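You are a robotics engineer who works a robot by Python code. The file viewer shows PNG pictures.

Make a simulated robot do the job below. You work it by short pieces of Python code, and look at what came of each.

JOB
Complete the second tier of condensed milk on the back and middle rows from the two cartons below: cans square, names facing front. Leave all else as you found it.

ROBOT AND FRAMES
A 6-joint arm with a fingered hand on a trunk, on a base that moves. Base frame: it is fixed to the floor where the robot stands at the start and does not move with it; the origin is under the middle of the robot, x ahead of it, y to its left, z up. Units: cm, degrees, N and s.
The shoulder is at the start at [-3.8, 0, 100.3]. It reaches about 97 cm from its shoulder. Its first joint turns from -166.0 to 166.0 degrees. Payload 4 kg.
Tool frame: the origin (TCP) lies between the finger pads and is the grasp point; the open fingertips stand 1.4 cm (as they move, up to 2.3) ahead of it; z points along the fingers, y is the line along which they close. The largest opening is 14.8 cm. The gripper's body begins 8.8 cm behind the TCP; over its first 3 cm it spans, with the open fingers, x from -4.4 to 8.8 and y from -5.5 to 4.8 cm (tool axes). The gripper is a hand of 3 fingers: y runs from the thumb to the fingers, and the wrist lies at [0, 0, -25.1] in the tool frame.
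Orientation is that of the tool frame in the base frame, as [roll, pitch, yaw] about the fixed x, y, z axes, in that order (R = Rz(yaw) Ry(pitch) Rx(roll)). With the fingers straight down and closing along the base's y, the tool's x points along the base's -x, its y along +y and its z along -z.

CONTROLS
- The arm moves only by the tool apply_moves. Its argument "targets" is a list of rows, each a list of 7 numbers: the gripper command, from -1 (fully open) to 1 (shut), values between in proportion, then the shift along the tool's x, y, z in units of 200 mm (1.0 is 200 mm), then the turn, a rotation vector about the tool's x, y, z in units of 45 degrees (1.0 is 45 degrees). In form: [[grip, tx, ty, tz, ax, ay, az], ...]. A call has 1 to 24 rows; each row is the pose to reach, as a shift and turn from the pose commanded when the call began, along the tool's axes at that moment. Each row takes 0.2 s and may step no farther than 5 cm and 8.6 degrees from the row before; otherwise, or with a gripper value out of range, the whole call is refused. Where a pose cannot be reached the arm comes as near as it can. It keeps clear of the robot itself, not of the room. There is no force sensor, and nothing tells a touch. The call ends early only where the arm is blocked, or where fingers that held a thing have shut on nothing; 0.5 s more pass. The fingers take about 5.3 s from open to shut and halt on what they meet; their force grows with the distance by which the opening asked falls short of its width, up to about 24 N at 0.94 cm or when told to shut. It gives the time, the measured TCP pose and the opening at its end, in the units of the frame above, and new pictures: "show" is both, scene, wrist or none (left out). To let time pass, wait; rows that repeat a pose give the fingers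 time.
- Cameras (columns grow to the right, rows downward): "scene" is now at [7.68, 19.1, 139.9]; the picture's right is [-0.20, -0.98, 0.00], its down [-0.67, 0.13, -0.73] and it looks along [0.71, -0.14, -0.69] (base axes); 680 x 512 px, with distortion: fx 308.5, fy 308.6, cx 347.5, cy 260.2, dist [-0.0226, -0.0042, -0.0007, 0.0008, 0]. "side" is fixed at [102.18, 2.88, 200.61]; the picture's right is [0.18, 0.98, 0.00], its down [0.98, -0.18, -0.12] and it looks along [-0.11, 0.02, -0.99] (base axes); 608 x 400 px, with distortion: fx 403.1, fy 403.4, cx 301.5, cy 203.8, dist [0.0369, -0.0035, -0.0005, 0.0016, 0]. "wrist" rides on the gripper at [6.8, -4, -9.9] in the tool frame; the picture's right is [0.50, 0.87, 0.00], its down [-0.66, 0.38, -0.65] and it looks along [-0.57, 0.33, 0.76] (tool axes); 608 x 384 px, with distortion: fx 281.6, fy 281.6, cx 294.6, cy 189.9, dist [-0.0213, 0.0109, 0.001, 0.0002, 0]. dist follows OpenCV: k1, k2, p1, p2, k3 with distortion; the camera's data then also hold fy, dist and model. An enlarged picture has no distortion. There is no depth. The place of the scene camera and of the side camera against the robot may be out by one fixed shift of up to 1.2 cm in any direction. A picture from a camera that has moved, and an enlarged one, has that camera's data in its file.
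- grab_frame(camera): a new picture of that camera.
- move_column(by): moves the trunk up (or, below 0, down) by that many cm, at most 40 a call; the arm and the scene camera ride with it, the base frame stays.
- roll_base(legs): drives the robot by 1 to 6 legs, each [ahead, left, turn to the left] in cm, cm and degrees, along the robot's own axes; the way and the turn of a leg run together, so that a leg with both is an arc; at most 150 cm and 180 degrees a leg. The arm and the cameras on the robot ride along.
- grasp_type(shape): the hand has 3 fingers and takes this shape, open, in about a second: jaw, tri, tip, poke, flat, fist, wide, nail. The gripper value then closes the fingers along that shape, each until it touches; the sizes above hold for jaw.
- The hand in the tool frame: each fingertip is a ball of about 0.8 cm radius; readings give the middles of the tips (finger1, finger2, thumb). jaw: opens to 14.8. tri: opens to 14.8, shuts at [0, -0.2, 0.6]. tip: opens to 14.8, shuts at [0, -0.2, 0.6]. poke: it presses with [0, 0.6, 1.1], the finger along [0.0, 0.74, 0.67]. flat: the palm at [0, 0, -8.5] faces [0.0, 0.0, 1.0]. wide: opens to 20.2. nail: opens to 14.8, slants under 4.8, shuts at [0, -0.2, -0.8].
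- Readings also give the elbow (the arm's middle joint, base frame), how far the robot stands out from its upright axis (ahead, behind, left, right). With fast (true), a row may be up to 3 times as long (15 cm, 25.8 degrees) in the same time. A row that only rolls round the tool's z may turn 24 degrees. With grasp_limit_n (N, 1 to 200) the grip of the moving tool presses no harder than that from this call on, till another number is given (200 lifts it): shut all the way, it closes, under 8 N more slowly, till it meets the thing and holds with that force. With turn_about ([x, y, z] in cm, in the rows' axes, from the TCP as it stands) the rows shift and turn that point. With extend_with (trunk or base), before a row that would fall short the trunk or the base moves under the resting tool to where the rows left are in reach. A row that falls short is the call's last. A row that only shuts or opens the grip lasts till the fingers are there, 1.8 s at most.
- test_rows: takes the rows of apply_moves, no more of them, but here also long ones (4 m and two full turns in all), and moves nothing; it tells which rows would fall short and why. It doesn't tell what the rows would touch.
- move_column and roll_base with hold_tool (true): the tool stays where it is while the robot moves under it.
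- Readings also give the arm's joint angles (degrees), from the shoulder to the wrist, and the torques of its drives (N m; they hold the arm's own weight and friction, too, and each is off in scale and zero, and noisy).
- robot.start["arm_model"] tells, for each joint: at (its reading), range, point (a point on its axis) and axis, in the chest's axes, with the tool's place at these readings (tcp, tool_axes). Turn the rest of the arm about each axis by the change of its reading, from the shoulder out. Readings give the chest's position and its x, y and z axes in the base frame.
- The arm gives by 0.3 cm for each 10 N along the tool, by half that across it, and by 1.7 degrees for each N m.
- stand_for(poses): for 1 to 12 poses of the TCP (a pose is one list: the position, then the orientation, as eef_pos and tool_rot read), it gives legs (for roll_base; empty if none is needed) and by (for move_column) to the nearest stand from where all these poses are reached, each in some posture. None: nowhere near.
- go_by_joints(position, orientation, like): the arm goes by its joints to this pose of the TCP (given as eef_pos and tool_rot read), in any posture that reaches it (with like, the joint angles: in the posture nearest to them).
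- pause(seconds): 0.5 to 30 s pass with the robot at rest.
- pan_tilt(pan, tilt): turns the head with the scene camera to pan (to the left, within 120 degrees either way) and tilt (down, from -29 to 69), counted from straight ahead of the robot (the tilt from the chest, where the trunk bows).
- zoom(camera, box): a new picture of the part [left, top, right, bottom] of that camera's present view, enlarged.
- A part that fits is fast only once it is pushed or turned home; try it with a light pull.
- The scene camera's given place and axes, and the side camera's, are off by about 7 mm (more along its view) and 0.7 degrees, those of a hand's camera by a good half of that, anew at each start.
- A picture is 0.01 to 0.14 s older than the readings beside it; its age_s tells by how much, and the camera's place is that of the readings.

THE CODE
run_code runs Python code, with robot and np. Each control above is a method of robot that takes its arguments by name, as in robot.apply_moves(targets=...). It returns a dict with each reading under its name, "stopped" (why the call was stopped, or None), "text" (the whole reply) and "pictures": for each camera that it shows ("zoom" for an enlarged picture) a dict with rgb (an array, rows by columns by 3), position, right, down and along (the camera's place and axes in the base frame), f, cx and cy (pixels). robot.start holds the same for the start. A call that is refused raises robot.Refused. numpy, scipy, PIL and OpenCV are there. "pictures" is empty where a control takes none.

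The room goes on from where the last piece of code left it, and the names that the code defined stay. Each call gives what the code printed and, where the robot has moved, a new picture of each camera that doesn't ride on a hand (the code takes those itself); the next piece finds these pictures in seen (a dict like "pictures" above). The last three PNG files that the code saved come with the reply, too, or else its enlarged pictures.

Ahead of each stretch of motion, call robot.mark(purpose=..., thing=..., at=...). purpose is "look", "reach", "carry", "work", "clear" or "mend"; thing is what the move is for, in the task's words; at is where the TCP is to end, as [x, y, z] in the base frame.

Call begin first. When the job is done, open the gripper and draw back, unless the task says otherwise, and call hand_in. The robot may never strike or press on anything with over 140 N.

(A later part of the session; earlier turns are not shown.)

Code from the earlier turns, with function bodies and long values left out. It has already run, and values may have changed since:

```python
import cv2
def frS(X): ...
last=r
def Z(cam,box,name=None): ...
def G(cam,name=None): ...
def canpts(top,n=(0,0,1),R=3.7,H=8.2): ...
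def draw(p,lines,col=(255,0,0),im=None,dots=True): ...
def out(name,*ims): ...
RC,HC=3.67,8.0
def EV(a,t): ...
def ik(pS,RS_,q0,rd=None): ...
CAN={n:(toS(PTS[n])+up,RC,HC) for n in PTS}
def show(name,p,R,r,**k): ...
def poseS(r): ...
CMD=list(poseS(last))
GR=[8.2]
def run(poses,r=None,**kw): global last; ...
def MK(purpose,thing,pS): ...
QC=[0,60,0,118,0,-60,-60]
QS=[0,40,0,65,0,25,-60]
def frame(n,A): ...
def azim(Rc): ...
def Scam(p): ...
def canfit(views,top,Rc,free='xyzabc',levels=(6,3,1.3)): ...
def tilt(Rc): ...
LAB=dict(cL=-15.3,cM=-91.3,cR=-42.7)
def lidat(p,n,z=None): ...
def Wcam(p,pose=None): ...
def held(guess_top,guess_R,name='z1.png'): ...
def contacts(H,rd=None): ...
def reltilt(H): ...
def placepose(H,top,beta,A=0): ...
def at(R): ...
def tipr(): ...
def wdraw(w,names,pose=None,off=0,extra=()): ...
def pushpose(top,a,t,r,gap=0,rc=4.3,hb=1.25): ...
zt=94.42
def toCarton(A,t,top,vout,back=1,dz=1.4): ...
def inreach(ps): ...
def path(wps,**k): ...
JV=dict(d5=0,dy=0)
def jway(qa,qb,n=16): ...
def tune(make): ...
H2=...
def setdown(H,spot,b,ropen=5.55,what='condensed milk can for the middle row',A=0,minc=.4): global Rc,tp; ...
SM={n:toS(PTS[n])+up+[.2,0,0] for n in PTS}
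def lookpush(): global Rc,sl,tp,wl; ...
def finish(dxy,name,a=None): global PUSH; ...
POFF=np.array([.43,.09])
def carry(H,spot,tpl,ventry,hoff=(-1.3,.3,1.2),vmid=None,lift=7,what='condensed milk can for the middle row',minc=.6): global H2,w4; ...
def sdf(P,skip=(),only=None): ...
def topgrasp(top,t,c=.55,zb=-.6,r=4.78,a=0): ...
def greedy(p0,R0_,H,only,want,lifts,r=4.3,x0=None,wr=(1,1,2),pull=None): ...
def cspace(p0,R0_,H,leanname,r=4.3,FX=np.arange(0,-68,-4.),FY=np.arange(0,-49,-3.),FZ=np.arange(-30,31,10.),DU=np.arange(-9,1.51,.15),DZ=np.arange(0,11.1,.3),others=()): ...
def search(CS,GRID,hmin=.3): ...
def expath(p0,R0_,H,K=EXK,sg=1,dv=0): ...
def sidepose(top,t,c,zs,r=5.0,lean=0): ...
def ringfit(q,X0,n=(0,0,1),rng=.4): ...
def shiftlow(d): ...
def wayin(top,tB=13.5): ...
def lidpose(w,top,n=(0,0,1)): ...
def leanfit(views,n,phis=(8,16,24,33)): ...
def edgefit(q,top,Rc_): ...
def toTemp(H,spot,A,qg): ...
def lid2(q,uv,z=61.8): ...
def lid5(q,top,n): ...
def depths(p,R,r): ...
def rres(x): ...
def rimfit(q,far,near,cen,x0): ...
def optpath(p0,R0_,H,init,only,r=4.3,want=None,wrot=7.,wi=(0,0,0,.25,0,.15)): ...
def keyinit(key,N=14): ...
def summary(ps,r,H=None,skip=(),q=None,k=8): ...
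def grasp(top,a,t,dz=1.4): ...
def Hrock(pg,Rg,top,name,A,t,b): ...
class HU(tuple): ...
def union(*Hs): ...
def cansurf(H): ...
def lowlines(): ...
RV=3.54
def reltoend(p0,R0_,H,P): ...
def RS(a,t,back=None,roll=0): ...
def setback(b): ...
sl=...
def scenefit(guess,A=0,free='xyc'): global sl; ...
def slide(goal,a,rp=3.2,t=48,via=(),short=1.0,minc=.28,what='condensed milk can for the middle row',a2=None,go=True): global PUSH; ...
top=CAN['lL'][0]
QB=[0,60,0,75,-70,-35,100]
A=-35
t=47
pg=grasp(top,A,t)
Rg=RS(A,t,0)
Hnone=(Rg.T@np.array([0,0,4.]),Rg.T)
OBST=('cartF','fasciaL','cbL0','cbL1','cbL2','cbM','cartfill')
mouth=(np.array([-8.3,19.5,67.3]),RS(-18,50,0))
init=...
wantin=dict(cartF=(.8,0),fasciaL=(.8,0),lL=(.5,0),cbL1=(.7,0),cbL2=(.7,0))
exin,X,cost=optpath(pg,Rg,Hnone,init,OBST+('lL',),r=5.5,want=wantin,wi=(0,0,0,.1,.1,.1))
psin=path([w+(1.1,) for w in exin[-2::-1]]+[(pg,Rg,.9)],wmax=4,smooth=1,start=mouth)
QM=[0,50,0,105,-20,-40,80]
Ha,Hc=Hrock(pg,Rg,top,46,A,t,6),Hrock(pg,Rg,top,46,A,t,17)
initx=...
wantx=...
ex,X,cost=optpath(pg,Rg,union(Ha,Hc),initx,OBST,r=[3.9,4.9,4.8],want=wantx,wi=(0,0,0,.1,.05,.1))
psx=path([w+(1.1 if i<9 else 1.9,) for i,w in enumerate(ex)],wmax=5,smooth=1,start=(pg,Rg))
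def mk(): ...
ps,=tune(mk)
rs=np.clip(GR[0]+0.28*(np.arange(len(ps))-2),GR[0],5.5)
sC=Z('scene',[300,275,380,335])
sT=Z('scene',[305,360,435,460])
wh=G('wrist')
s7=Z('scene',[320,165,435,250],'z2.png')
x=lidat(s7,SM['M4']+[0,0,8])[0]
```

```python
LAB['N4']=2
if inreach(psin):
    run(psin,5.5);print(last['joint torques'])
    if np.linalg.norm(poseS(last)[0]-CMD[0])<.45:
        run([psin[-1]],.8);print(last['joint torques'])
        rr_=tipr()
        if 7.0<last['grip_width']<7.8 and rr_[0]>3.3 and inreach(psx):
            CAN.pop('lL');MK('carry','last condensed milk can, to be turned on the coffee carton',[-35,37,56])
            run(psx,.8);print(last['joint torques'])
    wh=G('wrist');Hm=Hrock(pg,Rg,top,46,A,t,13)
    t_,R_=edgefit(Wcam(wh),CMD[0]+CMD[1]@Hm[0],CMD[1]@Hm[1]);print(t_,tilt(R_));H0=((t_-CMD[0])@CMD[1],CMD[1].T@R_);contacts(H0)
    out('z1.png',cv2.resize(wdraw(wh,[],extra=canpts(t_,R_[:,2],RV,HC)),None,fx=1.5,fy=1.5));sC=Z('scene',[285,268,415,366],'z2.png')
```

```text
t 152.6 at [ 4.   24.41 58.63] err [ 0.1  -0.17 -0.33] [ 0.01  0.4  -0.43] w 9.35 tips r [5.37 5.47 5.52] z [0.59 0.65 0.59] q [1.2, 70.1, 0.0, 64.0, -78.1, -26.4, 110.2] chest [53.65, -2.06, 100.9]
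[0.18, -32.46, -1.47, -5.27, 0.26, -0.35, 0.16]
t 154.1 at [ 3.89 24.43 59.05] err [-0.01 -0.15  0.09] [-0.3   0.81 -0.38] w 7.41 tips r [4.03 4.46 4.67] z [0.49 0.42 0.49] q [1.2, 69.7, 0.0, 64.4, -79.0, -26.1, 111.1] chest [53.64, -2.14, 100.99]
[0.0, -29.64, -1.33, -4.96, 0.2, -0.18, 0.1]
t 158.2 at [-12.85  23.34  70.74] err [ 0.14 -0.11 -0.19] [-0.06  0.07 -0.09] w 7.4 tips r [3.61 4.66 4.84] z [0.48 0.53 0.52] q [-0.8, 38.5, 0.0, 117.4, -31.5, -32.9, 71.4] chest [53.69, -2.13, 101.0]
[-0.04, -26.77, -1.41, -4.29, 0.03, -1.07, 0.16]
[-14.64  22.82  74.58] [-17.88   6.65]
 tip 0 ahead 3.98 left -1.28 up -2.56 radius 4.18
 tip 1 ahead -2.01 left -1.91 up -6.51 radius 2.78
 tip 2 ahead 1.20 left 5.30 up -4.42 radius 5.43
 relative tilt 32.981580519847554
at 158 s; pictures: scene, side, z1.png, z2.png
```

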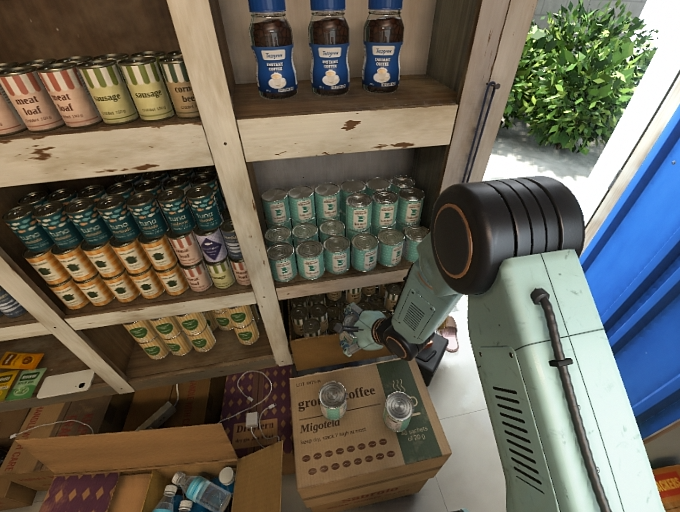

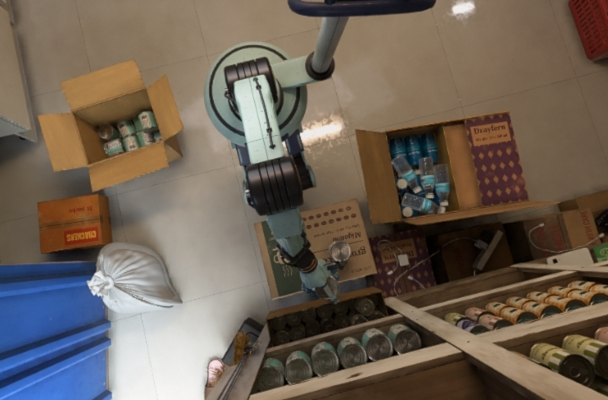

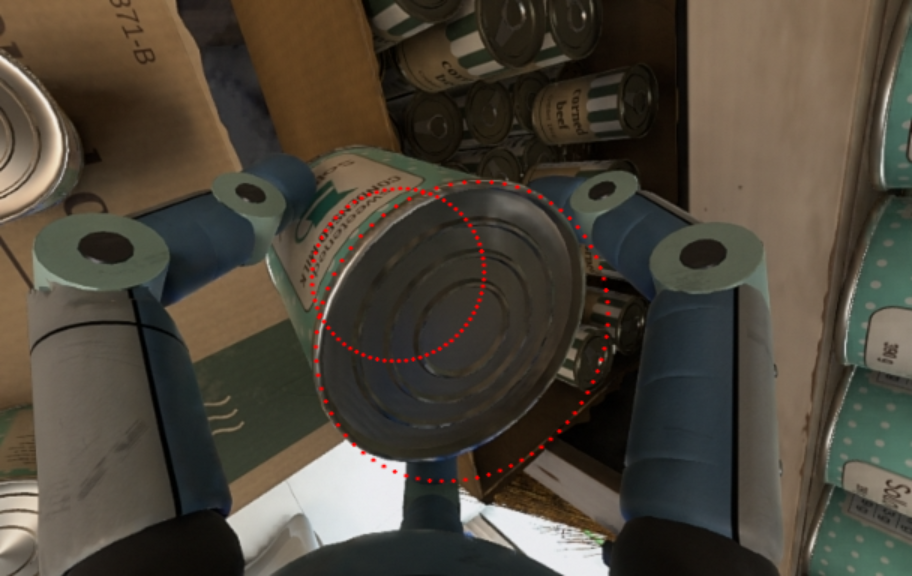

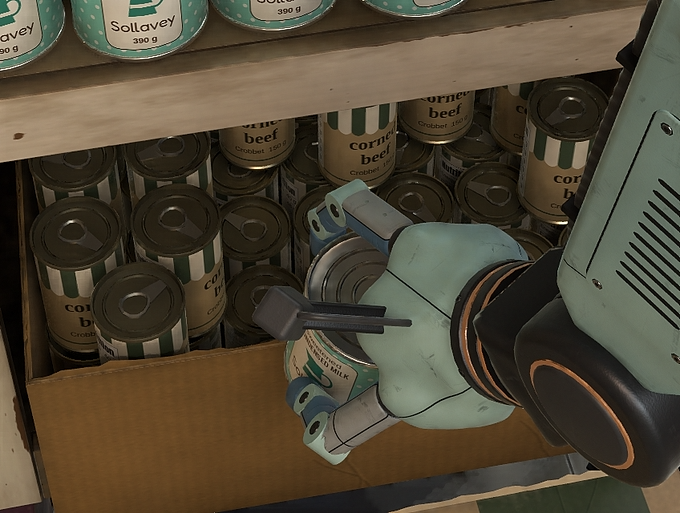

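```python
wz=Z('wrist',[140,70,440,260]);res=[]
for b in (10,13,16):
  for nm in (42,48):
    Hm=Hrock(pg,Rg,top,nm,A,t,b);o=canfit([Wcam(wz)],CMD[0]+CMD[1]@Hm[0],CMD[1]@Hm[1],levels=(3,1.3));res.append(o);print(o[0],tilt(o[1]),azim(o[1]),o[2])
t_,R_,_=max(res,key=lambda o:o[2][0]);H0=((t_-CMD[0])@CMD[1],CMD[1].T@R_);contacts(H0)
out('z1.png',cv2.resize(wdraw(wh,[],extra=canpts(t_,R_[:,2],RV,HC)),None,fx=1.5,fy=1.5))
def toTemp2(H,spot,A):
    pp,Rp=placepose(H,spot,0,A)
    return pp,Rp,path([(pp+[0,0,11],Rp,3.8),(pp+[0,0,1.0],Rp,2.6),(pp,Rp,.45)],wmax=8)
for sp,nm in (([-35,37,58.15],52),([-34.5,37,58.15],35)):
    pp,Rp,ps=toTemp2(H0,sp,nm);print(at(Rp));summary(ps[:-3],None,H0);summary(ps[-1:],5.7,q=[-30,55,0,135,0,-40,60])
```

```text
[-14.46  22.73  74.03] [-10.41  -6.7 ] 58.37971288011603 [0.78]
[-14.46  22.73  74.03] [-10.41  -6.7 ] 58.39773995976589 [0.78]
[-14.45  22.73  74.03] [-10.41  -6.7 ] 58.37816627060408 [0.78]
[-14.46  22.73  74.03] [-10.41  -6.7 ] 58.387980999007276 [0.78]
[-14.45  22.73  74.02] [-10.4  -6.7] 58.37786897282176 [0.78]
[-14.45  22.73  74.03] [-10.42  -6.7 ] 58.375987274238526 [0.78]
 tip 0 ahead 4.24 left -0.00 up -1.87 radius 4.24
 tip 1 ahead -0.80 left -4.02 up -5.09 radius 4.10
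 tip 2 ahead -0.91 left 4.14 up -5.15 radius 4.24
 relative tilt 32.08633054220009
[-28.19  32.09]
12 rows; wrist [[-29, -33, 69], [-18, -36, 61], [-8, -38, 55], [3, -40, 51], [7, -44, 51], [5, -48, 52]] [-28.  57.   0. 130.   5. -49.  52.] [(('can', 'coffee'), 1.21), (('f2', 'coffee'), 3.2), (('f1', 'coffee'), 3.35), (('can', 't2'), 4.03), (('can', 'cartF'), 4.92), (('f1', 't2'), 5.34), (('f0', 't2'), 6.26), (('f0', 'coffee'), 6.47)]
1 rows; wrist [[5, -50, 52]] [-28.  59.   0. 128.   5. -50.  52.] [(('f2', 'coffee'), 1.52), (('f1', 'coffee'), 1.64), (('f1', 't2'), 5.12), (('f0', 't2'), 6.01), (('f0', 'coffee'), 6.14), (('body', 't2'), 8.95), (('body', 'coffee'), 9), (('f1', 't1'), 9)]
[-45.19  32.09]
12 rows; wrist [[-31, -34, 69], [-27, -35, 63], [-22, -36, 56], [-17, -37, 50], [-13, -40, 47], [-13, -44, 45]] [-22.  56.   0. 128. -13. -45.  45.] [(('can', 'coffee'), 1.2), (('f2', 'coffee'), 3.19), (('f1', 'coffee'), 3.34), (('can', 't2'), 3.87), (('f1', 't2'), 3.93), (('can', 'cartF'), 4.91), (('f0', 'coffee'), 6.46), (('f0', 't2'), 7.2)]
1 rows; wrist [[-13, -46, 44]] [-21.  59.   0. 127. -13. -46.  44.] [(('f2', 'coffee'), 1.52), (('f1', 'coffee'), 1.64), (('f1', 't2'), 3.35), (('f0', 'coffee'), 6.14), (('f0', 't2'), 7.43), (('body', 't2'), 7.44), (('body', 'coffee'), 9), (('f1', 't1'), 9)]
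at 158 s; pictures: z1.png
```

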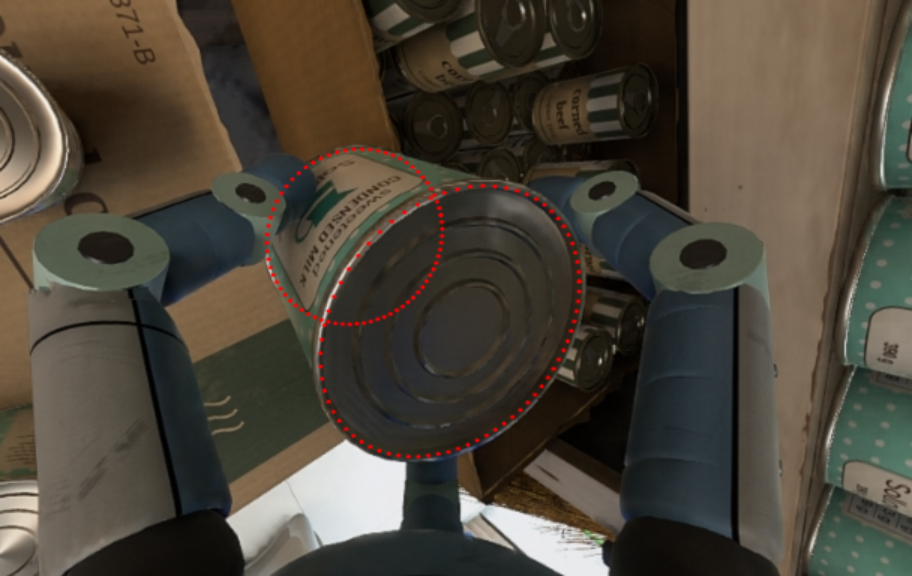

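```python
if inreach(ps):
    MK('carry','last condensed milk can, to be turned on the coffee carton',pp)
    run(ps,.8);print(last['joint torques'])
    MK('clear','condensed milk can on the coffee carton',pp);run([ps[-1]],5.9)
    wz=Z('wrist',[140,70,440,260]);o=canfit([Wcam(wz)],[-34.5,37,58.24],frame([0,0,1],35),levels=(3,1.3));print(o[0],tilt(o[1]),azim(o[1]),o[2])
    CAN['t3']=(np.r_[o[0][:2],58.24],3.62,HC);LAB['t3']=azim(o[1])
    setback(1);A=LAB['t1']+7;t=50;pg=grasp(CAN['t1'][0],A,t);Rg=RS(A,t);pre=pg-5*EV(A,35)[2]
    p1=CMD[0]-7*EV(at(CMD[1])[0],15)[2];qa,_=ik(p1,CMD[1],last['joint angles']);qb,e=ik(pre+[0,0,5.5],Rg,QC);JV.update(d5=0,dy=0)
    ps=path([(p1,CMD[1],3)]+jway(qa,qb)+[(pre,Rg,2.8)],vmax=4.4,wmax=8.3);print(qb,e)
    if summary(ps,5.9)>.45 and inreach(ps):
        MK('reach','condensed milk can on the coffee carton',pg);run(ps,5.9)
        wh=G('wrist','z1.png');tp,Rc,nc=canfit([Wcam(wh)],CAN['t1'][0],frame([0,0,1],LAB['t1']),'xyzc');print(tp,tp-CAN['t1'][0],azim(Rc),nc)
```

```text
t 161.5 at [-33.79  37.75  54.65] err [ 0.05  0.09 -0.12] [ 0.01  0.04 -0.13] w 7.4 tips r [3.69 4.58 4.84] z [0.52 0.46 0.52] q [-21.2, 58.6, 0.0, 126.6, -13.2, -45.7, 44.6] chest [53.68, -2.13, 101.0]
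[-1.18, -25.18, -1.7, 0.7, -0.2, -0.61, 0.16]
t 162.8 at [-33.87  37.65  54.49] err [-0.03 -0.   -0.28] [0.03 0.12 0.01] w 10.19 tips r [5.88 5.95 5.87] z [0.59 0.61 0.56] q [-21.2, 58.8, 0.0, 126.5, -13.1, -45.7, 44.5] chest [53.67, -2.14, 101.0]
[-34.43  37.04  58.23] [-0.07  0.02] 34.03712063504506 [0.94]
[  27.99   52.53    0.    109.02 -113.03  -57.95  -52.55] 2.891441228906799e-10
24 rows; wrist [[-13, -46, 45], [-24, -46, 34], [-46, -49, 13], [-68, -52, -8], [-89, -55, -29], [-111, -58, -50]] [  27.   61.    0.  104. -111.  -57.  -55.] [(('f2', 't3'), -0.19), (('f1', 't3'), 0.98), (('f0', 't3'), 1.43), (('f2', 't2'), 1.59), (('f1', 't2'), 1.64), (('f2', 't1'), 1.82), (('f0', 't1'), 1.82), (('f2', 'coffee'), 2.73)]
at 163 s; pictures: scene, side, 320_zoom.png
```

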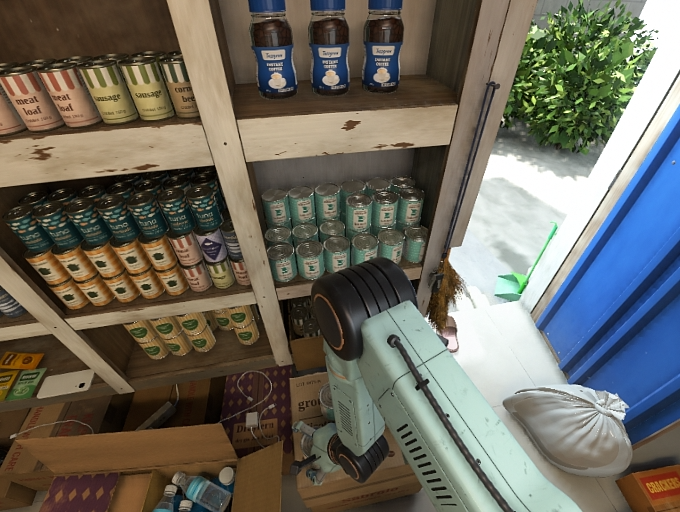

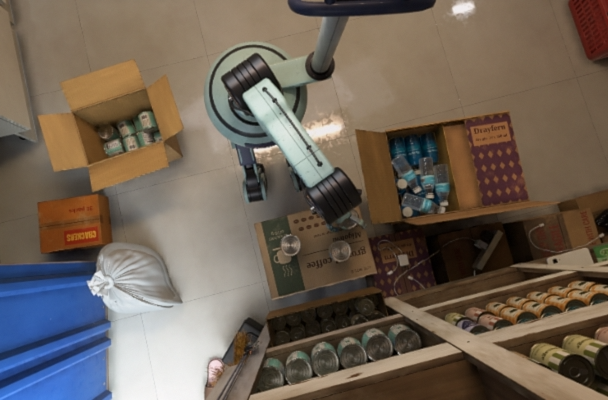

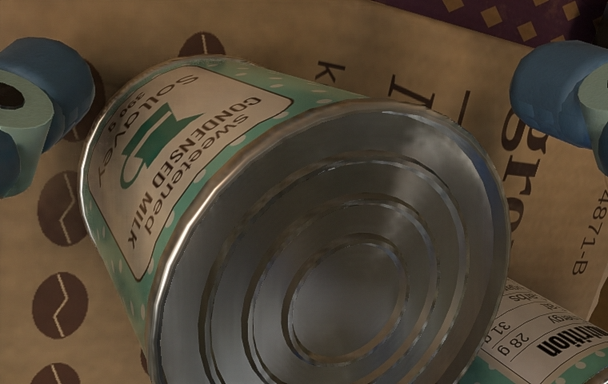

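```python
p1=CMD[0]-9.5*EV(at(CMD[1])[0],15)[2];qa,_=ik(p1,CMD[1],last['joint angles'])
ps=path([(p1,CMD[1],4)]+jway(qa,qb)+[(pre,Rg,2.8)],vmax=4.4,wmax=8.3)
if summary(ps,5.9)>.45 and inreach(ps):
    MK('reach','condensed milk can on the coffee carton',pg);run(ps,5.9)
    wh=G('wrist','z1.png');tp,Rc,nc=canfit([Wcam(wh)],CAN['t1'][0],frame([0,0,1],LAB['t1']),'xyzc');print(tp,tp-CAN['t1'][0],azim(Rc),nc)
    if nc[0]>.8:
        tp[2]=58.24;CAN['t1']=(tp.copy(),3.62,HC);LAB['t1']=azim(Rc);A=LAB['t1']+7;pg=grasp(tp,A,t);Rg=RS(A,t);ps=path([(pg,Rg,1.7)])
        if summary(ps,5.9)>.45:
            run(ps+[ps[-1]],[5.9]*len(ps)+[.8]);Hm=Hrock(pg,Rg,tp,LAB['t1'],A,t,9)
            H0=held(pg+Rg@Hm[0],Rg@Hm[1]);contacts(H0)
```

```text
24 rows; wrist [[-13, -46, 45], [-25, -45, 35], [-46, -48, 13], [-68, -51, -8], [-89, -54, -29], [-111, -58, -50]] [  27.   61.    0.  104. -111.  -57.  -55.] [(('f2', 't3'), 0.97), (('f1', 't3'), 1.01), (('f0', 't3'), 1.46), (('f2', 't1'), 1.82), (('f0', 't1'), 1.82), (('f2', 't2'), 2.44), (('f2', 'coffee'), 3.16), (('f1', 'coffee'), 3.28)]
t 167.9 at [-30.26  12.46  59.08] err [ 0.16 -0.18 -0.1 ] [ 0.03 -0.03 -0.06] w 10.2 tips r [5.88 5.87 5.87] z [0.59 0.57 0.56] q [27.5, 60.8, 0.0, 103.1, -111.1, -57.0, -55.0] chest [53.67, -2.14, 101.0]
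[-30.34  14.83  58.08] [-0.27 -0.02 -0.16] -86.46314005405898 [0.94]
5 rows; wrist [[-110, -56, -56], [-108, -56, -57], [-106, -55, -58], [-105, -55, -59], [-104, -55, -59]] [  24.   66.    0.  102. -104.  -55.  -59.] [(('f0', 't1'), 0.75), (('f2', 't1'), 0.75), (('f1', 't1'), 0.79), (('f0', 'coffee'), 1.26), (('f2', 'coffee'), 1.26), (('cam', 'coffee'), 3.38), (('body', 't1'), 4.09), (('body', 'coffee'), 7.03)]
t 171.1 at [-29.98  15.18  55.16] err [ 0.24 -0.27  0.08] [-0.93 -0.01 -0.09] w 7.5 tips r [4.24 3.77 5.03] z [0.4  0.49 0.53] q [24.0, 65.4, 0.0, 102.2, -104.0, -54.1, -59.0] chest [53.66, -2.14, 101.0]
can top [-30.2   13.78  58.32] name -86.0 tilt [ 0.07 -9.66] [0.95]
 tip 0 ahead -0.11 left 4.04 up -5.01 radius 4.05
 tip 1 ahead 4.26 left 0.34 up -1.40 radius 4.27
 tip 2 ahead -0.32 left -4.23 up -5.35 radius 4.24
 relative tilt 40.503661904624884
at 171 s; pictures: scene, side, z1.png
```

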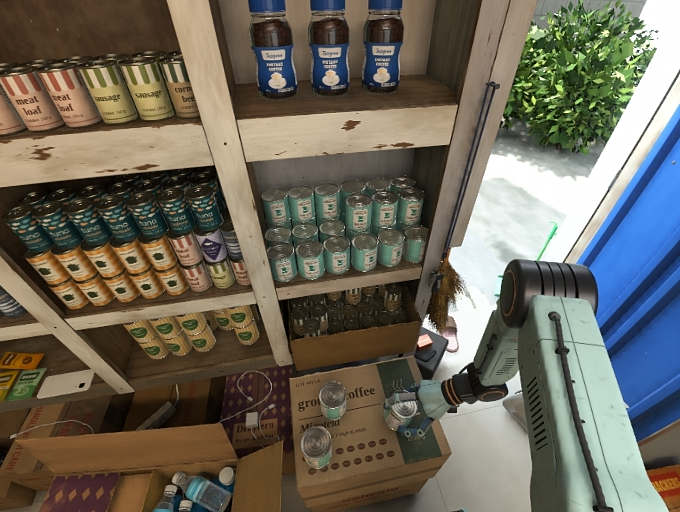

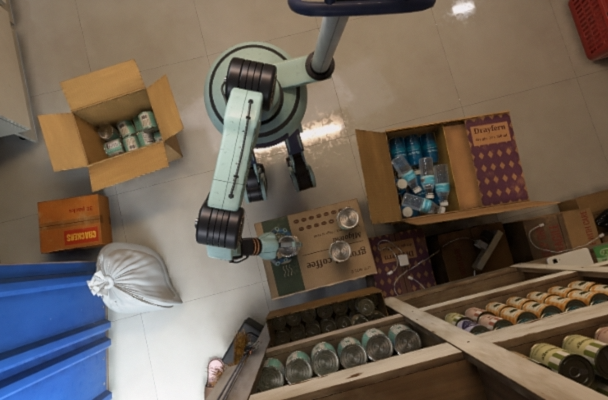

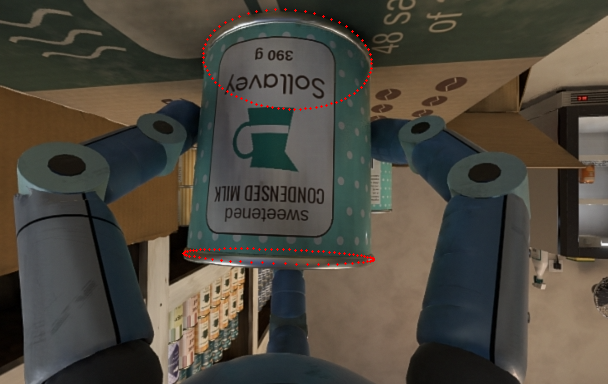

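```python
CAN.pop('t1');spot=np.array([8.15,25.3,94.3])
if carry(H0,spot,40,25,lift=9,hoff=(-1.2,0,1.2)):
    rt=reltilt(H2)
    if 27<rt<42:
        setdown(H2,spot,max(0,38.7-rt))
        if 'N' in CAN and abs(tilt(Rc)).max()<1.5:
            CAN['N']=(tp.copy(),3.62,HC)
            if slide(SM['M3'][:2]+POFF+[-.15,-.05],at(CMD[1])[0],t=46):
                lookpush();o=scenefit(PUSH[0]-POFF+[.15,0],azim(Rc));print('to go',(SM['M3']-o[0])[:2],'ref',lidat(sl,SM['F2'])[0]-SM['F2'])
```

```text
d5 0 good [np.float64(-0.4), np.float64(-0.0), np.float64(0.4)] rows 23
0 [-30.22  15.45  56.39] [-79.  50.] [  24.   64.    0.  104. -104.  -55.  -59.] 0.0 [(0.77, 'can', 'coffee'), (3.02, 'f0', 'coffee')]
22 [ 8.09 25.39 91.99] [ 9. 40.] [-12.  39.   0.  63. -28.  31. -24.] 0.0 [(0.97, 'can', 'M3'), (1.01, 'can', 'F3')]
t 177.2 at [ 8.29 25.04 91.8 ] err [ 0.2  -0.35 -0.19] [-0.29  0.24  0.02] w 7.42 tips r [4.38 3.21 5.18] z [0.51 0.51 0.63] q [-11.4, 39.9, 0.0, 62.1, -27.9, 31.6, -25.1] chest [53.82, -2.14, 100.85]
can top [ 6.4  25.42 95.17] name -1.9 tilt [-4.77  2.97] [0.97]
 tip 0 ahead -0.13 left 4.04 up -5.01 radius 4.05
 tip 1 ahead 4.32 left 0.11 up -1.90 radius 4.32
 tip 2 ahead -0.40 left -4.18 up -5.34 radius 4.20
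 relative tilt 34.88776904127869
0 [ 8.72 25.42 92.  ] [ 8. 39.] [-11.  40.   0.  60. -25.  33. -26.] 0.0 [(1.08, 'wrist', 'fasciaU'), (1.56, 'f1', 'U3'), (1.78, 'f2', 'N4')]
4 [ 9.25 25.44 91.31] [ 7. 39.] [-11.  42.   0.  58. -23.  34. -27.] 0.0 [(0.49, 'f1', 'U3'), (0.77, 'wrist', 'fasciaU'), (1.39, 'f2', 'N4')]
t 178.4 at [ 9.32 25.24 91.26] err [ 0.07 -0.19 -0.05] [-0.27  0.39 -0.13] w 7.41 tips r [4.48 3.28 5.08] z [0.57 0.49 0.66] q [-10.9, 42.8, 0.0, 56.5, -22.6, 34.4, -27.5] chest [53.81, -2.15, 100.85]
[-0.35, -32.25, -1.38, -8.49, -0.08, -0.4, 0.11]
t 179.7 at [ 9.33 25.25 91.09] err [ 0.08 -0.19 -0.22] [-0.27  0.39 -0.13] w 9.72 tips r [5.54 5.6  5.61] z [0.62 0.64 0.59] q [-10.9, 42.9, 0.0, 56.5, -22.7, 34.4, -27.4] chest [53.79, -2.15, 100.85]
stands [ 7.94 25.32 94.52] 0.5626064904711833 [-0.42 -0.06] [0.96]
7 rows; wrist [[-25, 32, -26], [-29, 29, -22], [-34, 26, -17], [-40, 24, -11], [-46, 22, -4], [-49, 21, -1], [-49, 21, -1]] [-13.  30.   0.  80. -49.  21.  -1.] [(('f2', 'N'), 0.24), (('f0', 'N'), 0.24), (('f1', 'N'), 0.45), (('f1', 'U3'), 0.71), (('wrist', 'fasciaU'), 1.04)]
8 rows; wrist [[-49, 21, -1], [-47, 21, -3], [-46, 22, -5], [-44, 22, -7], [-42, 23, -9], [-40, 23, -11], [-40, 23, -12], [-37, 24, -14]] [-11.  37.   0.  67. -37.  24. -14.] [(('f2', 'N4'), 1.58), (('wrist', 'fasciaU'), 2.69), (('f1', 'U3'), 2.95), (('f1', 'N4'), 3.14), (('body', 'fasciaU'), 3.18)]
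not moved
at 180 s; pictures: scene, side, z3.png, z1.png, z2.png
```

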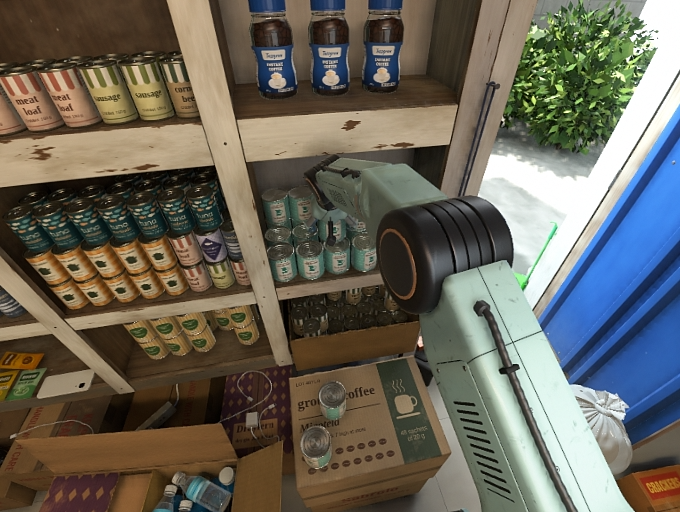

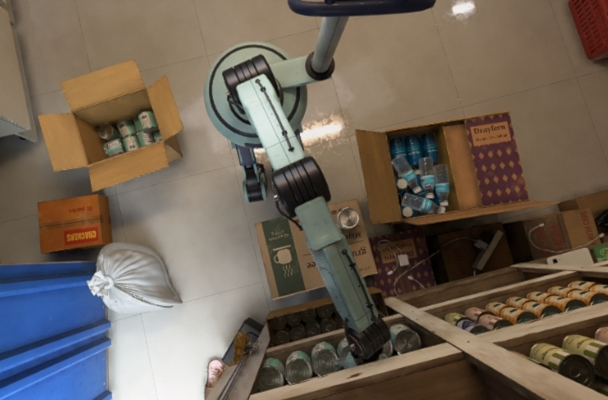

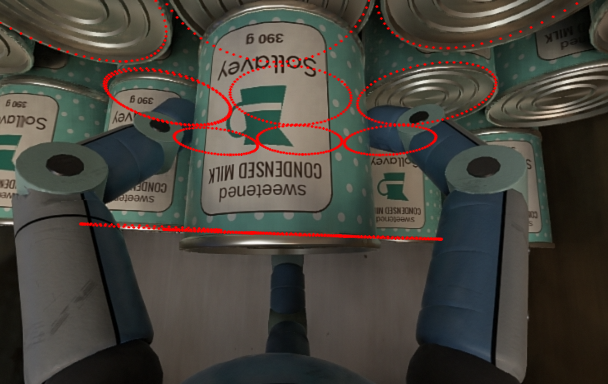

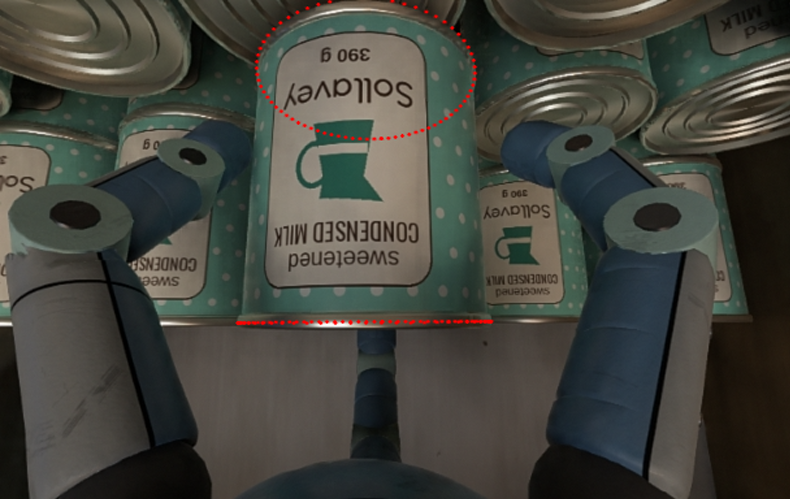

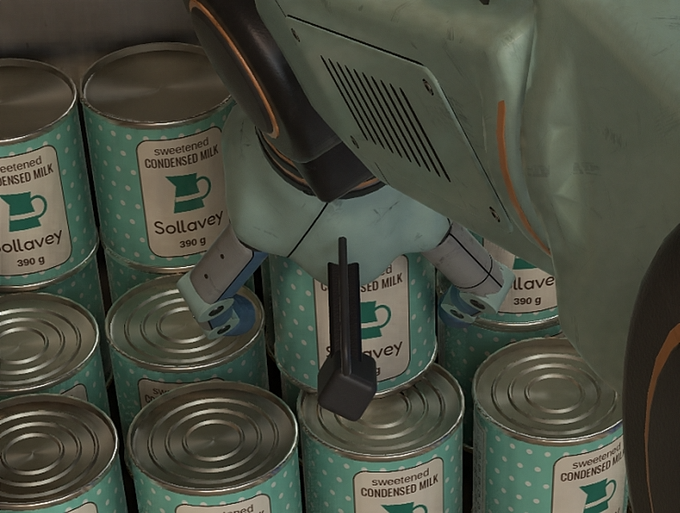

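```python
if slide(SM['M3'][:2]+POFF+[-.15,0],at(CMD[1])[0],t=46,minc=.2):
    lookpush();o=scenefit(PUSH[0]-POFF+[.15,0],azim(Rc));print('to go',(SM['M3']-o[0])[:2],'ref',lidat(sl,SM['F2'])[0]-SM['F2'])
    t5,_,nc=canfit([Wcam(wl)],SM['N4']+np.r_[POFF,.2],frame([0,0,1],LAB['N4']),'xyzc',levels=(3,1.3));print('wrist: to go',(SM['M3']+t5-SM['N4']-tp)[:2],nc)
```

```text
7 rows; wrist [[-25, 32, -26], [-29, 29, -22], [-34, 26, -17], [-40, 24, -11], [-46, 22, -4], [-49, 21, -1], [-49, 21, -1]] [-13.  30.   0.  80. -49.  21.  -1.] [(('f2', 'N'), 0.24), (('f0', 'N'), 0.24), (('f1', 'N'), 0.45), (('f1', 'U3'), 0.71), (('wrist', 'fasciaU'), 1.04)]
8 rows; wrist [[-49, 21, -1], [-47, 21, -3], [-46, 22, -5], [-44, 22, -7], [-42, 23, -9], [-40, 23, -11], [-40, 23, -11], [-37, 24, -14]] [-11.  37.   0.  67. -37.  24. -14.] [(('f2', 'N4'), 1.63), (('wrist', 'fasciaU'), 2.69), (('f1', 'U3'), 2.94), (('body', 'fasciaU'), 3.18), (('f1', 'N4'), 3.19)]
t 182.2 at [ 4.64 25.68 93.57] err [ 0.05 -0.06 -0.28] [0.15 0.33 0.04] w 4.57 tips r [2.99 2.95 3.18] z [0.58 0.61 0.58] q [-12.8, 30.9, 0.0, 79.2, -47.6, 20.9, -2.3] chest [53.79, -2.15, 100.85]
t 184.1 at [ 8.17 25.08 93.53] err [ 0.11 -0.08 -0.22] [ 0.1   0.38 -0.03] w 4.95 tips r [3.19 3.14 3.18] z [0.6  0.61 0.58] q [-11.5, 36.1, 0.0, 69.1, -37.7, 23.8, -13.5] chest [53.78, -2.15, 100.84]
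can [10.67 24.86 94.45] rel. to aim [0.06 0.02] -4.567660022065564 [0.02 0.18] [0.84]
scene [10.33 24.56 94.24] -4.700379403907215 [0. 0.] [0.36]
to go [0.98 0.01] ref [-0.05 -0.05 -0.  ]
wrist: to go [ 0.78 -0.21] [0.46]
at 184 s; pictures: scene, side, z1.png, z2.png
```

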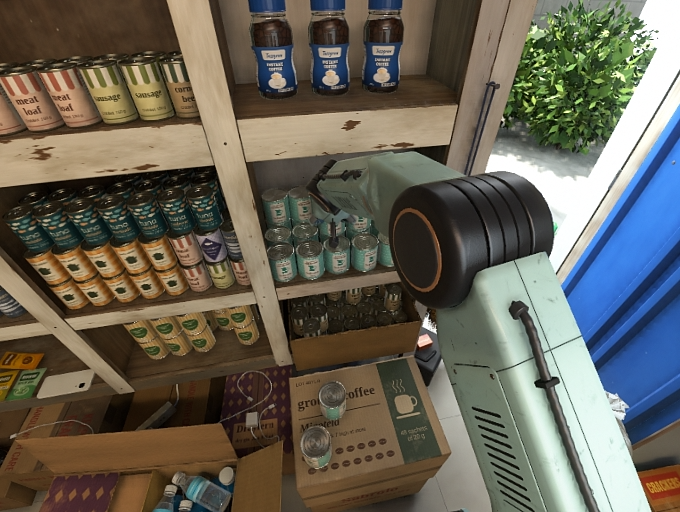

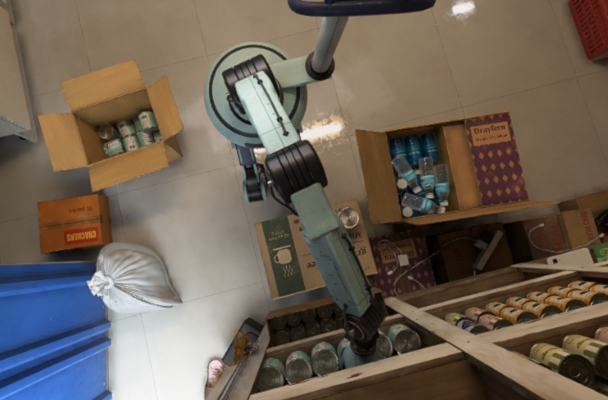

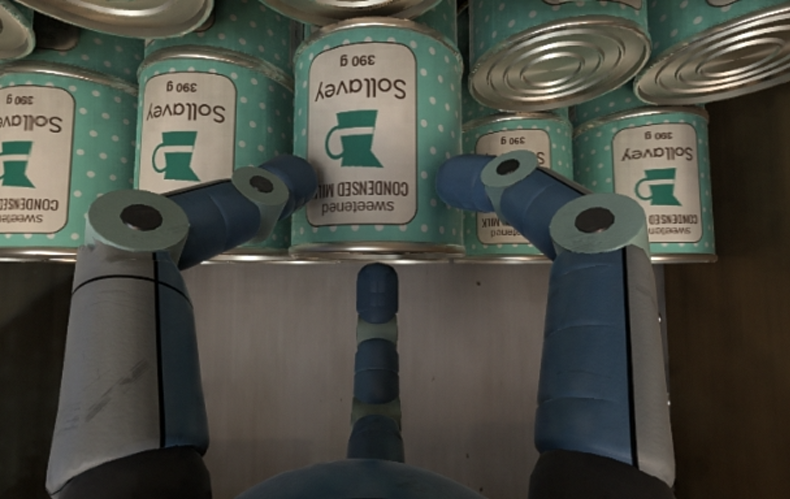

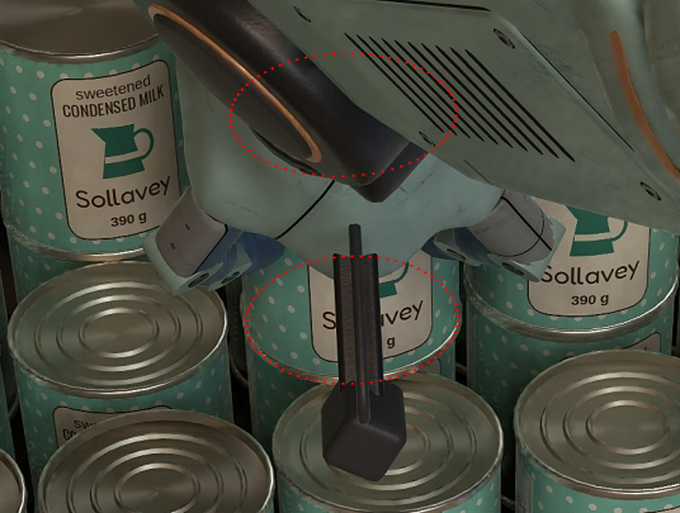

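```python
finish([.88,-.1],'N3',a=10.5);LAB['N3']=-1.5
sT=Z('scene',[290,370,380,480]);x=lidat(sT,np.r_[CAN['t2'][0][:2],58.39])[0];o=canfit([Scam(sT)],x,frame([0,0,1],-52),'c',levels=(3,1.3));print(x,azim(o[1]),o[2])
x3=lidat(sT,np.r_[CAN['t3'][0][:2],58.39])[0];o3=canfit([Scam(sT)],x3,frame([0,0,1],34),'c',levels=(3,1.3));print(x3,azim(o3[1]),o3[2])
if o[2][0]>.4: LAB['t2']=azim(o[1])
CAN['t2']=(x+[.05,.05,-.15],3.62,HC)
for a in (-15,-22):
  Hn=Hrock(grasp([0,0,0],a,50),RS(a,50),[0,0,0],0,a,50,16)
  for sp in ([7.4,35.7],[7.6,36.4]):
    p,R=placepose(Hn,sp+[94.3],5);show('%d %s'%(a,sp),p+[0,0,.5],R,5.55,q0=QS)
for a in (-22,-28,-34): show('push %d'%a,*pushpose([11.7,40.1,zt],a,50,3.0),3.0,q0=QS)
A=LAB['t2']-21;t=50
pg,Rg,ps=tune(lambda:toCarton(A,t,CAN['t2'][0],26))
rs=np.clip(GR[0]+0.28*(np.arange(len(ps))-2),GR[0],5.9)
if summary(ps,rs,skip=('N3',))>.45:
    MK('reach','condensed milk can on the coffee carton',pg)
    run(ps+[ps[-1]],list(rs)+[.8]);Hm=Hrock(pg,Rg,CAN['t2'][0],LAB['t2'],A,t,9)
    H0=held(pg+Rg@Hm[0],Rg@Hm[1]);contacts(H0)
    s7=Z('scene',[255,165,385,265],'z2.png');x=lidat(s7,SM['M3']+[0,0,8])[0];print('N3',x-SM['M3'],lidat(s7,SM['M2'])[0]-SM['M2'],lidat(s7,SM['M1'])[0]-SM['M1']);SM['N3']=x
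```

```text
t 185.4 at [ 8.94 25.05 93.66] err [-0.02 -0.15 -0.09] [-0.04  0.25  0.16] w 4.77 tips r [3.19 3.14 3.18] z [0.55 0.61 0.58] q [-12.3, 38.2, 0.0, 65.3, -40.5, 27.3, -9.0] chest [53.78, -2.14, 100.84]
[-23.83  31.28  58.39] -53.40295182519572 [0.8]
[-34.3   37.01  58.39] 33.738606658173154 [0.82]
-15 [7.4, 35.7] [ 8.16 35.9  91.54] [-15.  43.   0.  57.  -4.  31. -59.] 0.0 [(1.59, 'f0', 'postL'), (1.68, 'wrist', 'fasciaU'), (2.05, 'f0', 'F1'), (2.12, 'f2', 'M2')]
-15 [7.6, 36.4] [ 8.36 36.6  91.54] [-16.  43.   0.  56.  -5.  31. -58.] 0.0 [(1.13, 'f0', 'postL'), (1.46, 'wrist', 'fasciaU'), (1.86, 'f1', 'U1'), (2.05, 'f0', 'F1')]
-22 [7.4, 35.7] [ 8.13 35.99 91.54] [-14.  43.   0.  56.   7.  32. -75.] 0.0 [(1.67, 'wrist', 'fasciaU'), (1.96, 'f2', 'N3'), (2.05, 'f0', 'F1'), (2.06, 'f2', 'M2')]
-22 [7.6, 36.4] [ 8.33 36.69 91.54] [-14.  44.   0.  55.   6.  32. -74.] 0.0 [(1.45, 'wrist', 'fasciaU'), (1.55, 'f0', 'postL'), (1.92, 'f1', 'U1'), (2.05, 'f0', 'F1')]
push -22 [ 9.03 39.02 93.73] [-16.  40.   0.  64.  13.  16. -79.] 0.0 [(1.04, 'f0', 'postL'), (1.51, 'f0', 'wallL'), (1.65, 'body', 'postL'), (3.26, 'body', 'wallL')]
push -28 [ 9.15 38.75 93.73] [ -13.   41.    0.   62.   30.   20. -101.] 0.0 [(1.56, 'f0', 'postL'), (2.49, 'f0', 'wallL'), (2.77, 'body', 'postL'), (2.95, 'wrist', 'fasciaU')]
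push -34 [ 9.31 38.49 93.73] [ -11.   42.    0.   59.   40.   26. -114.] 0.0 [(1.51, 'wrist', 'fasciaU'), (2.32, 'f0', 'postL'), (2.7, 'f2', 'N3'), (2.98, 'f0', 'wallL')]
d5 0 good [np.float64(-0.4), np.float64(-0.0), np.float64(0.4)] rows 22
22 rows; wrist [[-44, 26, -5], [-70, 19, 22], [-82, 6, 19], [-81, -10, -3], [-83, -28, -24], [-85, -47, -47], [-81, -50, -56], [-79, -50, -57]] [  2.  65.   0. 102. -79. -50. -57.] [(('f0', 't2'), 0.75), (('f2', 't2'), 0.75), (('f1', 't2'), 0.79), (('f2', 'coffee'), 1.26), (('f0', 'coffee'), 1.26), (('f1', 'F2'), 2.6), (('f2', 'N4'), 2.78), (('f1', 'F3'), 2.86)]
t 191.9 at [-23.43  31.6   55.08] err [ 0.19 -0.34  0.  ] [-0.87  0.11 -0.16] w 7.43 tips r [4.67 4.   4.61] z [0.52 0.52 0.55] q [2.7, 64.7, 0.0, 101.3, -79.8, -49.1, -56.4] chest [53.77, -2.16, 100.85]
can top [-23.9   30.52  58.5 ] name -52.6 tilt [ -0.89 -11.02] [0.92]
 tip 0 ahead -0.62 left 4.12 up -5.43 radius 4.16
 tip 1 ahead 4.19 left 0.26 up -1.52 radius 4.20
 tip 2 ahead -0.47 left -4.13 up -5.35 radius 4.15
 relative tilt 39.11777758210487
N3 [-0.09 -0.08  8.  ] [ 0.   -0.02 -0.  ] [-0.03 -0.05 -0.  ]
at 192 s; pictures: scene, side, z1.png, z2.png
```

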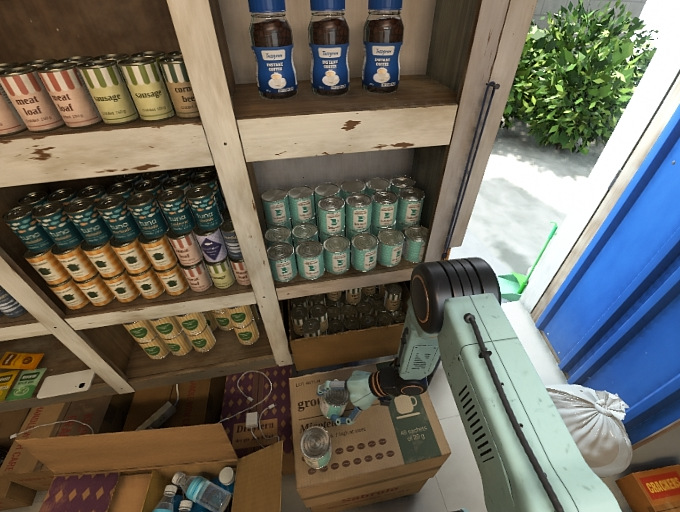

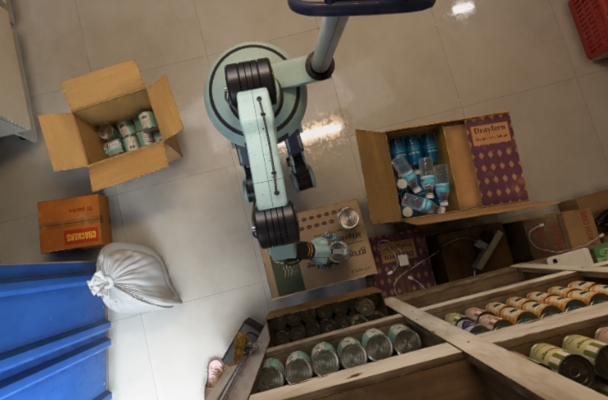

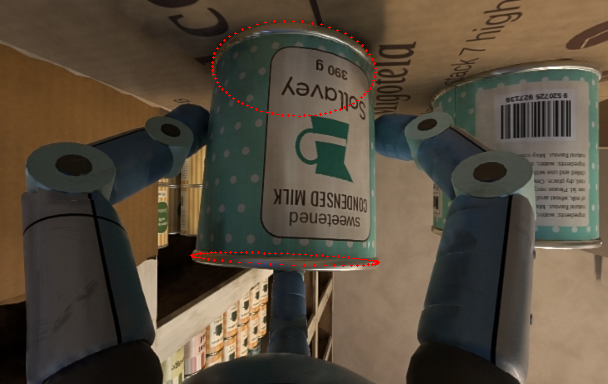

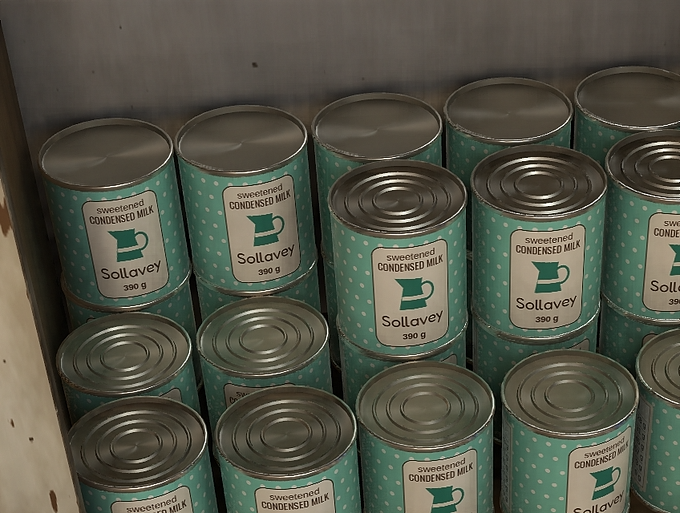

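```python
CAN.pop('t2');spot=np.array([7.8,36.9,94.3])
if carry(H0,spot,40,31,lift=8,hoff=(-1.2,-.8,1.2)):
    rt=reltilt(H2)
    if 27<rt<42:
        setdown(H2,spot,max(0,39-rt),ropen=5.65)
        if 'N' in CAN and abs(tilt(Rc)).max()<1.5:
            CAN['N']=(tp.copy(),3.62,HC)
            if slide(SM['M1'][:2]+POFF+[-.15,.1],-27,t=48,minc=.15):
                lookpush();o=scenefit(PUSH[0]-POFF+[.15,-.1],azim(Rc));print('to go',(SM['M1']-o[0])[:2])
                for n in('U2','N3'):
                    t5,_,nc=canfit([Wcam(wl)],SM[n]+np.r_[.3,.2,.2],frame([0,0,1],LAB[n]),'xyz',levels=(3,1.3));print('wrist: to go',(SM['M1']+t5-SM[n]-tp)[:2],nc)
```

```text
d5 0 good [np.float64(-0.0), np.float64(0.4), np.float64(0.8), np.float64(1.2)] rows 20
0 [-23.61  31.94  56.4 ] [-74.  50.] [  2.  63.   0. 103. -80. -50. -56.] 0.0 [(0.91, 'can', 'coffee'), (3.03, 'f0', 'coffee')]
19 [ 7.26 36.33 91.94] [-19.  40.] [-15.  40.   0.  61.   2.  28. -70.] 0.0 [(1.04, 'can', 'F1'), (1.04, 'can', 'F2')]
t 196.3 at [ 7.5  36.26 91.79] err [ 0.23 -0.07 -0.15] [-0.06  0.18 -0.02] w 7.36 tips r [4.68 3.51 4.82] z [0.55 0.54 0.54] q [-14.5, 40.9, 0.0, 60.2, 2.3, 28.2, -71.1] chest [53.84, -2.13, 100.85]
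can top [ 5.69 35.71 95.33] name -2.2 tilt [-8.7  -1.56] [0.95]
 tip 0 ahead -0.58 left 4.16 up -5.30 radius 4.20
 tip 1 ahead 4.43 left 0.11 up -2.25 radius 4.43
 tip 2 ahead -0.55 left -4.11 up -5.27 radius 4.15
 relative tilt 31.247743428433562
0 [ 7.59 36.61 91.96] [-19.  40.] [-15.  41.   0.  59.   1.  29. -69.] 0.0 [(1.39, 'f0', 'postL'), (2.19, 'wrist', 'fasciaU'), (2.56, 'f0', 'F1')]
5 [ 8.25 37.18 91.31] [-19.  39.] [-15.  43.   0.  56.   0.  31. -66.] 0.0 [(0.81, 'f0', 'postL'), (1.61, 'wrist', 'fasciaU'), (1.74, 'f0', 'F1')]
t 197.6 at [ 8.33 37.15 91.26] err [ 0.08 -0.03 -0.05] [0.08 0.19 0.02] w 7.36 tips r [4.68 3.46 4.82] z [0.55 0.45 0.54] q [-15.2, 44.3, 0.0, 54.1, 0.7, 32.1, -66.4] chest [53.81, -2.14, 100.85]
[-1.2, -34.0, -1.85, -8.63, -0.04, -0.58, 0.13]
t 198.7 at [ 8.34 37.12 91.21] err [ 0.09 -0.06 -0.1 ] [-0.    0.22 -0.03] w 9.8 tips r [5.61 5.78 5.72] z [0.57 0.57 0.62] q [-15.2, 44.4, 0.0, 54.0, 0.8, 32.2, -66.5] chest [53.79, -2.15, 100.85]
stands [ 7.26 36.76 94.4 ] 0.37248834624153004 [-0.33  0.05] [0.95]
7 rows; wrist [[1, 29, -66], [4, 25, -69], [11, 21, -78], [22, 18, -91], [34, 16, -105], [41, 16, -112], [41, 16, -112]] [ -12.   32.    0.   78.   41.   16. -112.] [(('f0', 'N'), 0.26), (('f2', 'N'), 0.37), (('f1', 'N'), 0.56), (('f0', 'postL'), 0.82), (('wrist', 'fasciaU'), 2.01)]
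11 rows; wrist [[40, 16, -111], [39, 16, -110], [37, 17, -108], [35, 17, -106], [32, 18, -103], [30, 19, -101], [29, 19, -99], [27, 20, -97], [25, 21, -95], [25, 21, -95], [22, 22, -92]] [-14.  42.   0.  60.  22.  22. -92.] [(('f0', 'postL'), 1.33), (('f0', 'wallL'), 2.18), (('body', 'postL'), 2.49), (('wrist', 'fasciaU'), 2.64), (('f1', 'U1'), 3.09)]
t 201.6 at [ 4.42 35.07 93.54] err [ 0.21 -0.13 -0.22] [-0.24 -0.19 -0.17] w 4.79 tips r [3.16 3.18 3.17] z [0.48 0.48 0.58] q [-11.5, 32.2, 0.0, 77.9, 39.9, 15.9, -111.6] chest [53.79, -2.15, 100.85]
t 204.0 at [ 8.61 38.19 93.49] err [ 0.11 -0.11 -0.17] [-0.34  0.04 -0.3 ] w 4.58 tips r [2.87 2.74 3.  ] z [0.51 0.49 0.59] q [-13.6, 40.4, 0.0, 62.5, 23.8, 21.1, -94.0] chest [53.78, -2.15, 100.84]
can [10.96 39.49 94.5 ] rel. to aim [ 0.11 -0.  ] -2.6788465086237787 [ 0.05 -0.19] [0.87]
scene [10.73 39.06 94.24] -2.3889763125784396 [0. 0.] [0.6]
to go [0.63 0.85]
wrist: to go [0.73 0.92] [0.52]
numpy/lib/_function_base_impl.py:571: RuntimeWarning: Mean of empty slice.
  avg = a.mean(axis, **keepdims_kw)
numpy/_core/_methods.py:136: RuntimeWarning: invalid value encountered in divide
  ret = um.true_divide(
numpy/lib/_function_base_impl.py:3057: RuntimeWarning: Degrees of freedom <= 0 for slice
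  c = cov(x, y, rowvar, dtype=dtype)
numpy/lib/_function_base_impl.py:2914: RuntimeWarning: divide by zero encountered in divide
  c *= np.true_divide(1, fact)
numpy/lib/_function_base_impl.py:2914: RuntimeWarning: invalid value encountered in multiply
  c *= np.true_divide(1, fact)
wrist: to go [0.7  0.62] [nan]
at 204 s; pictures: scene, side, z3.png, z1.png, z2.png
```

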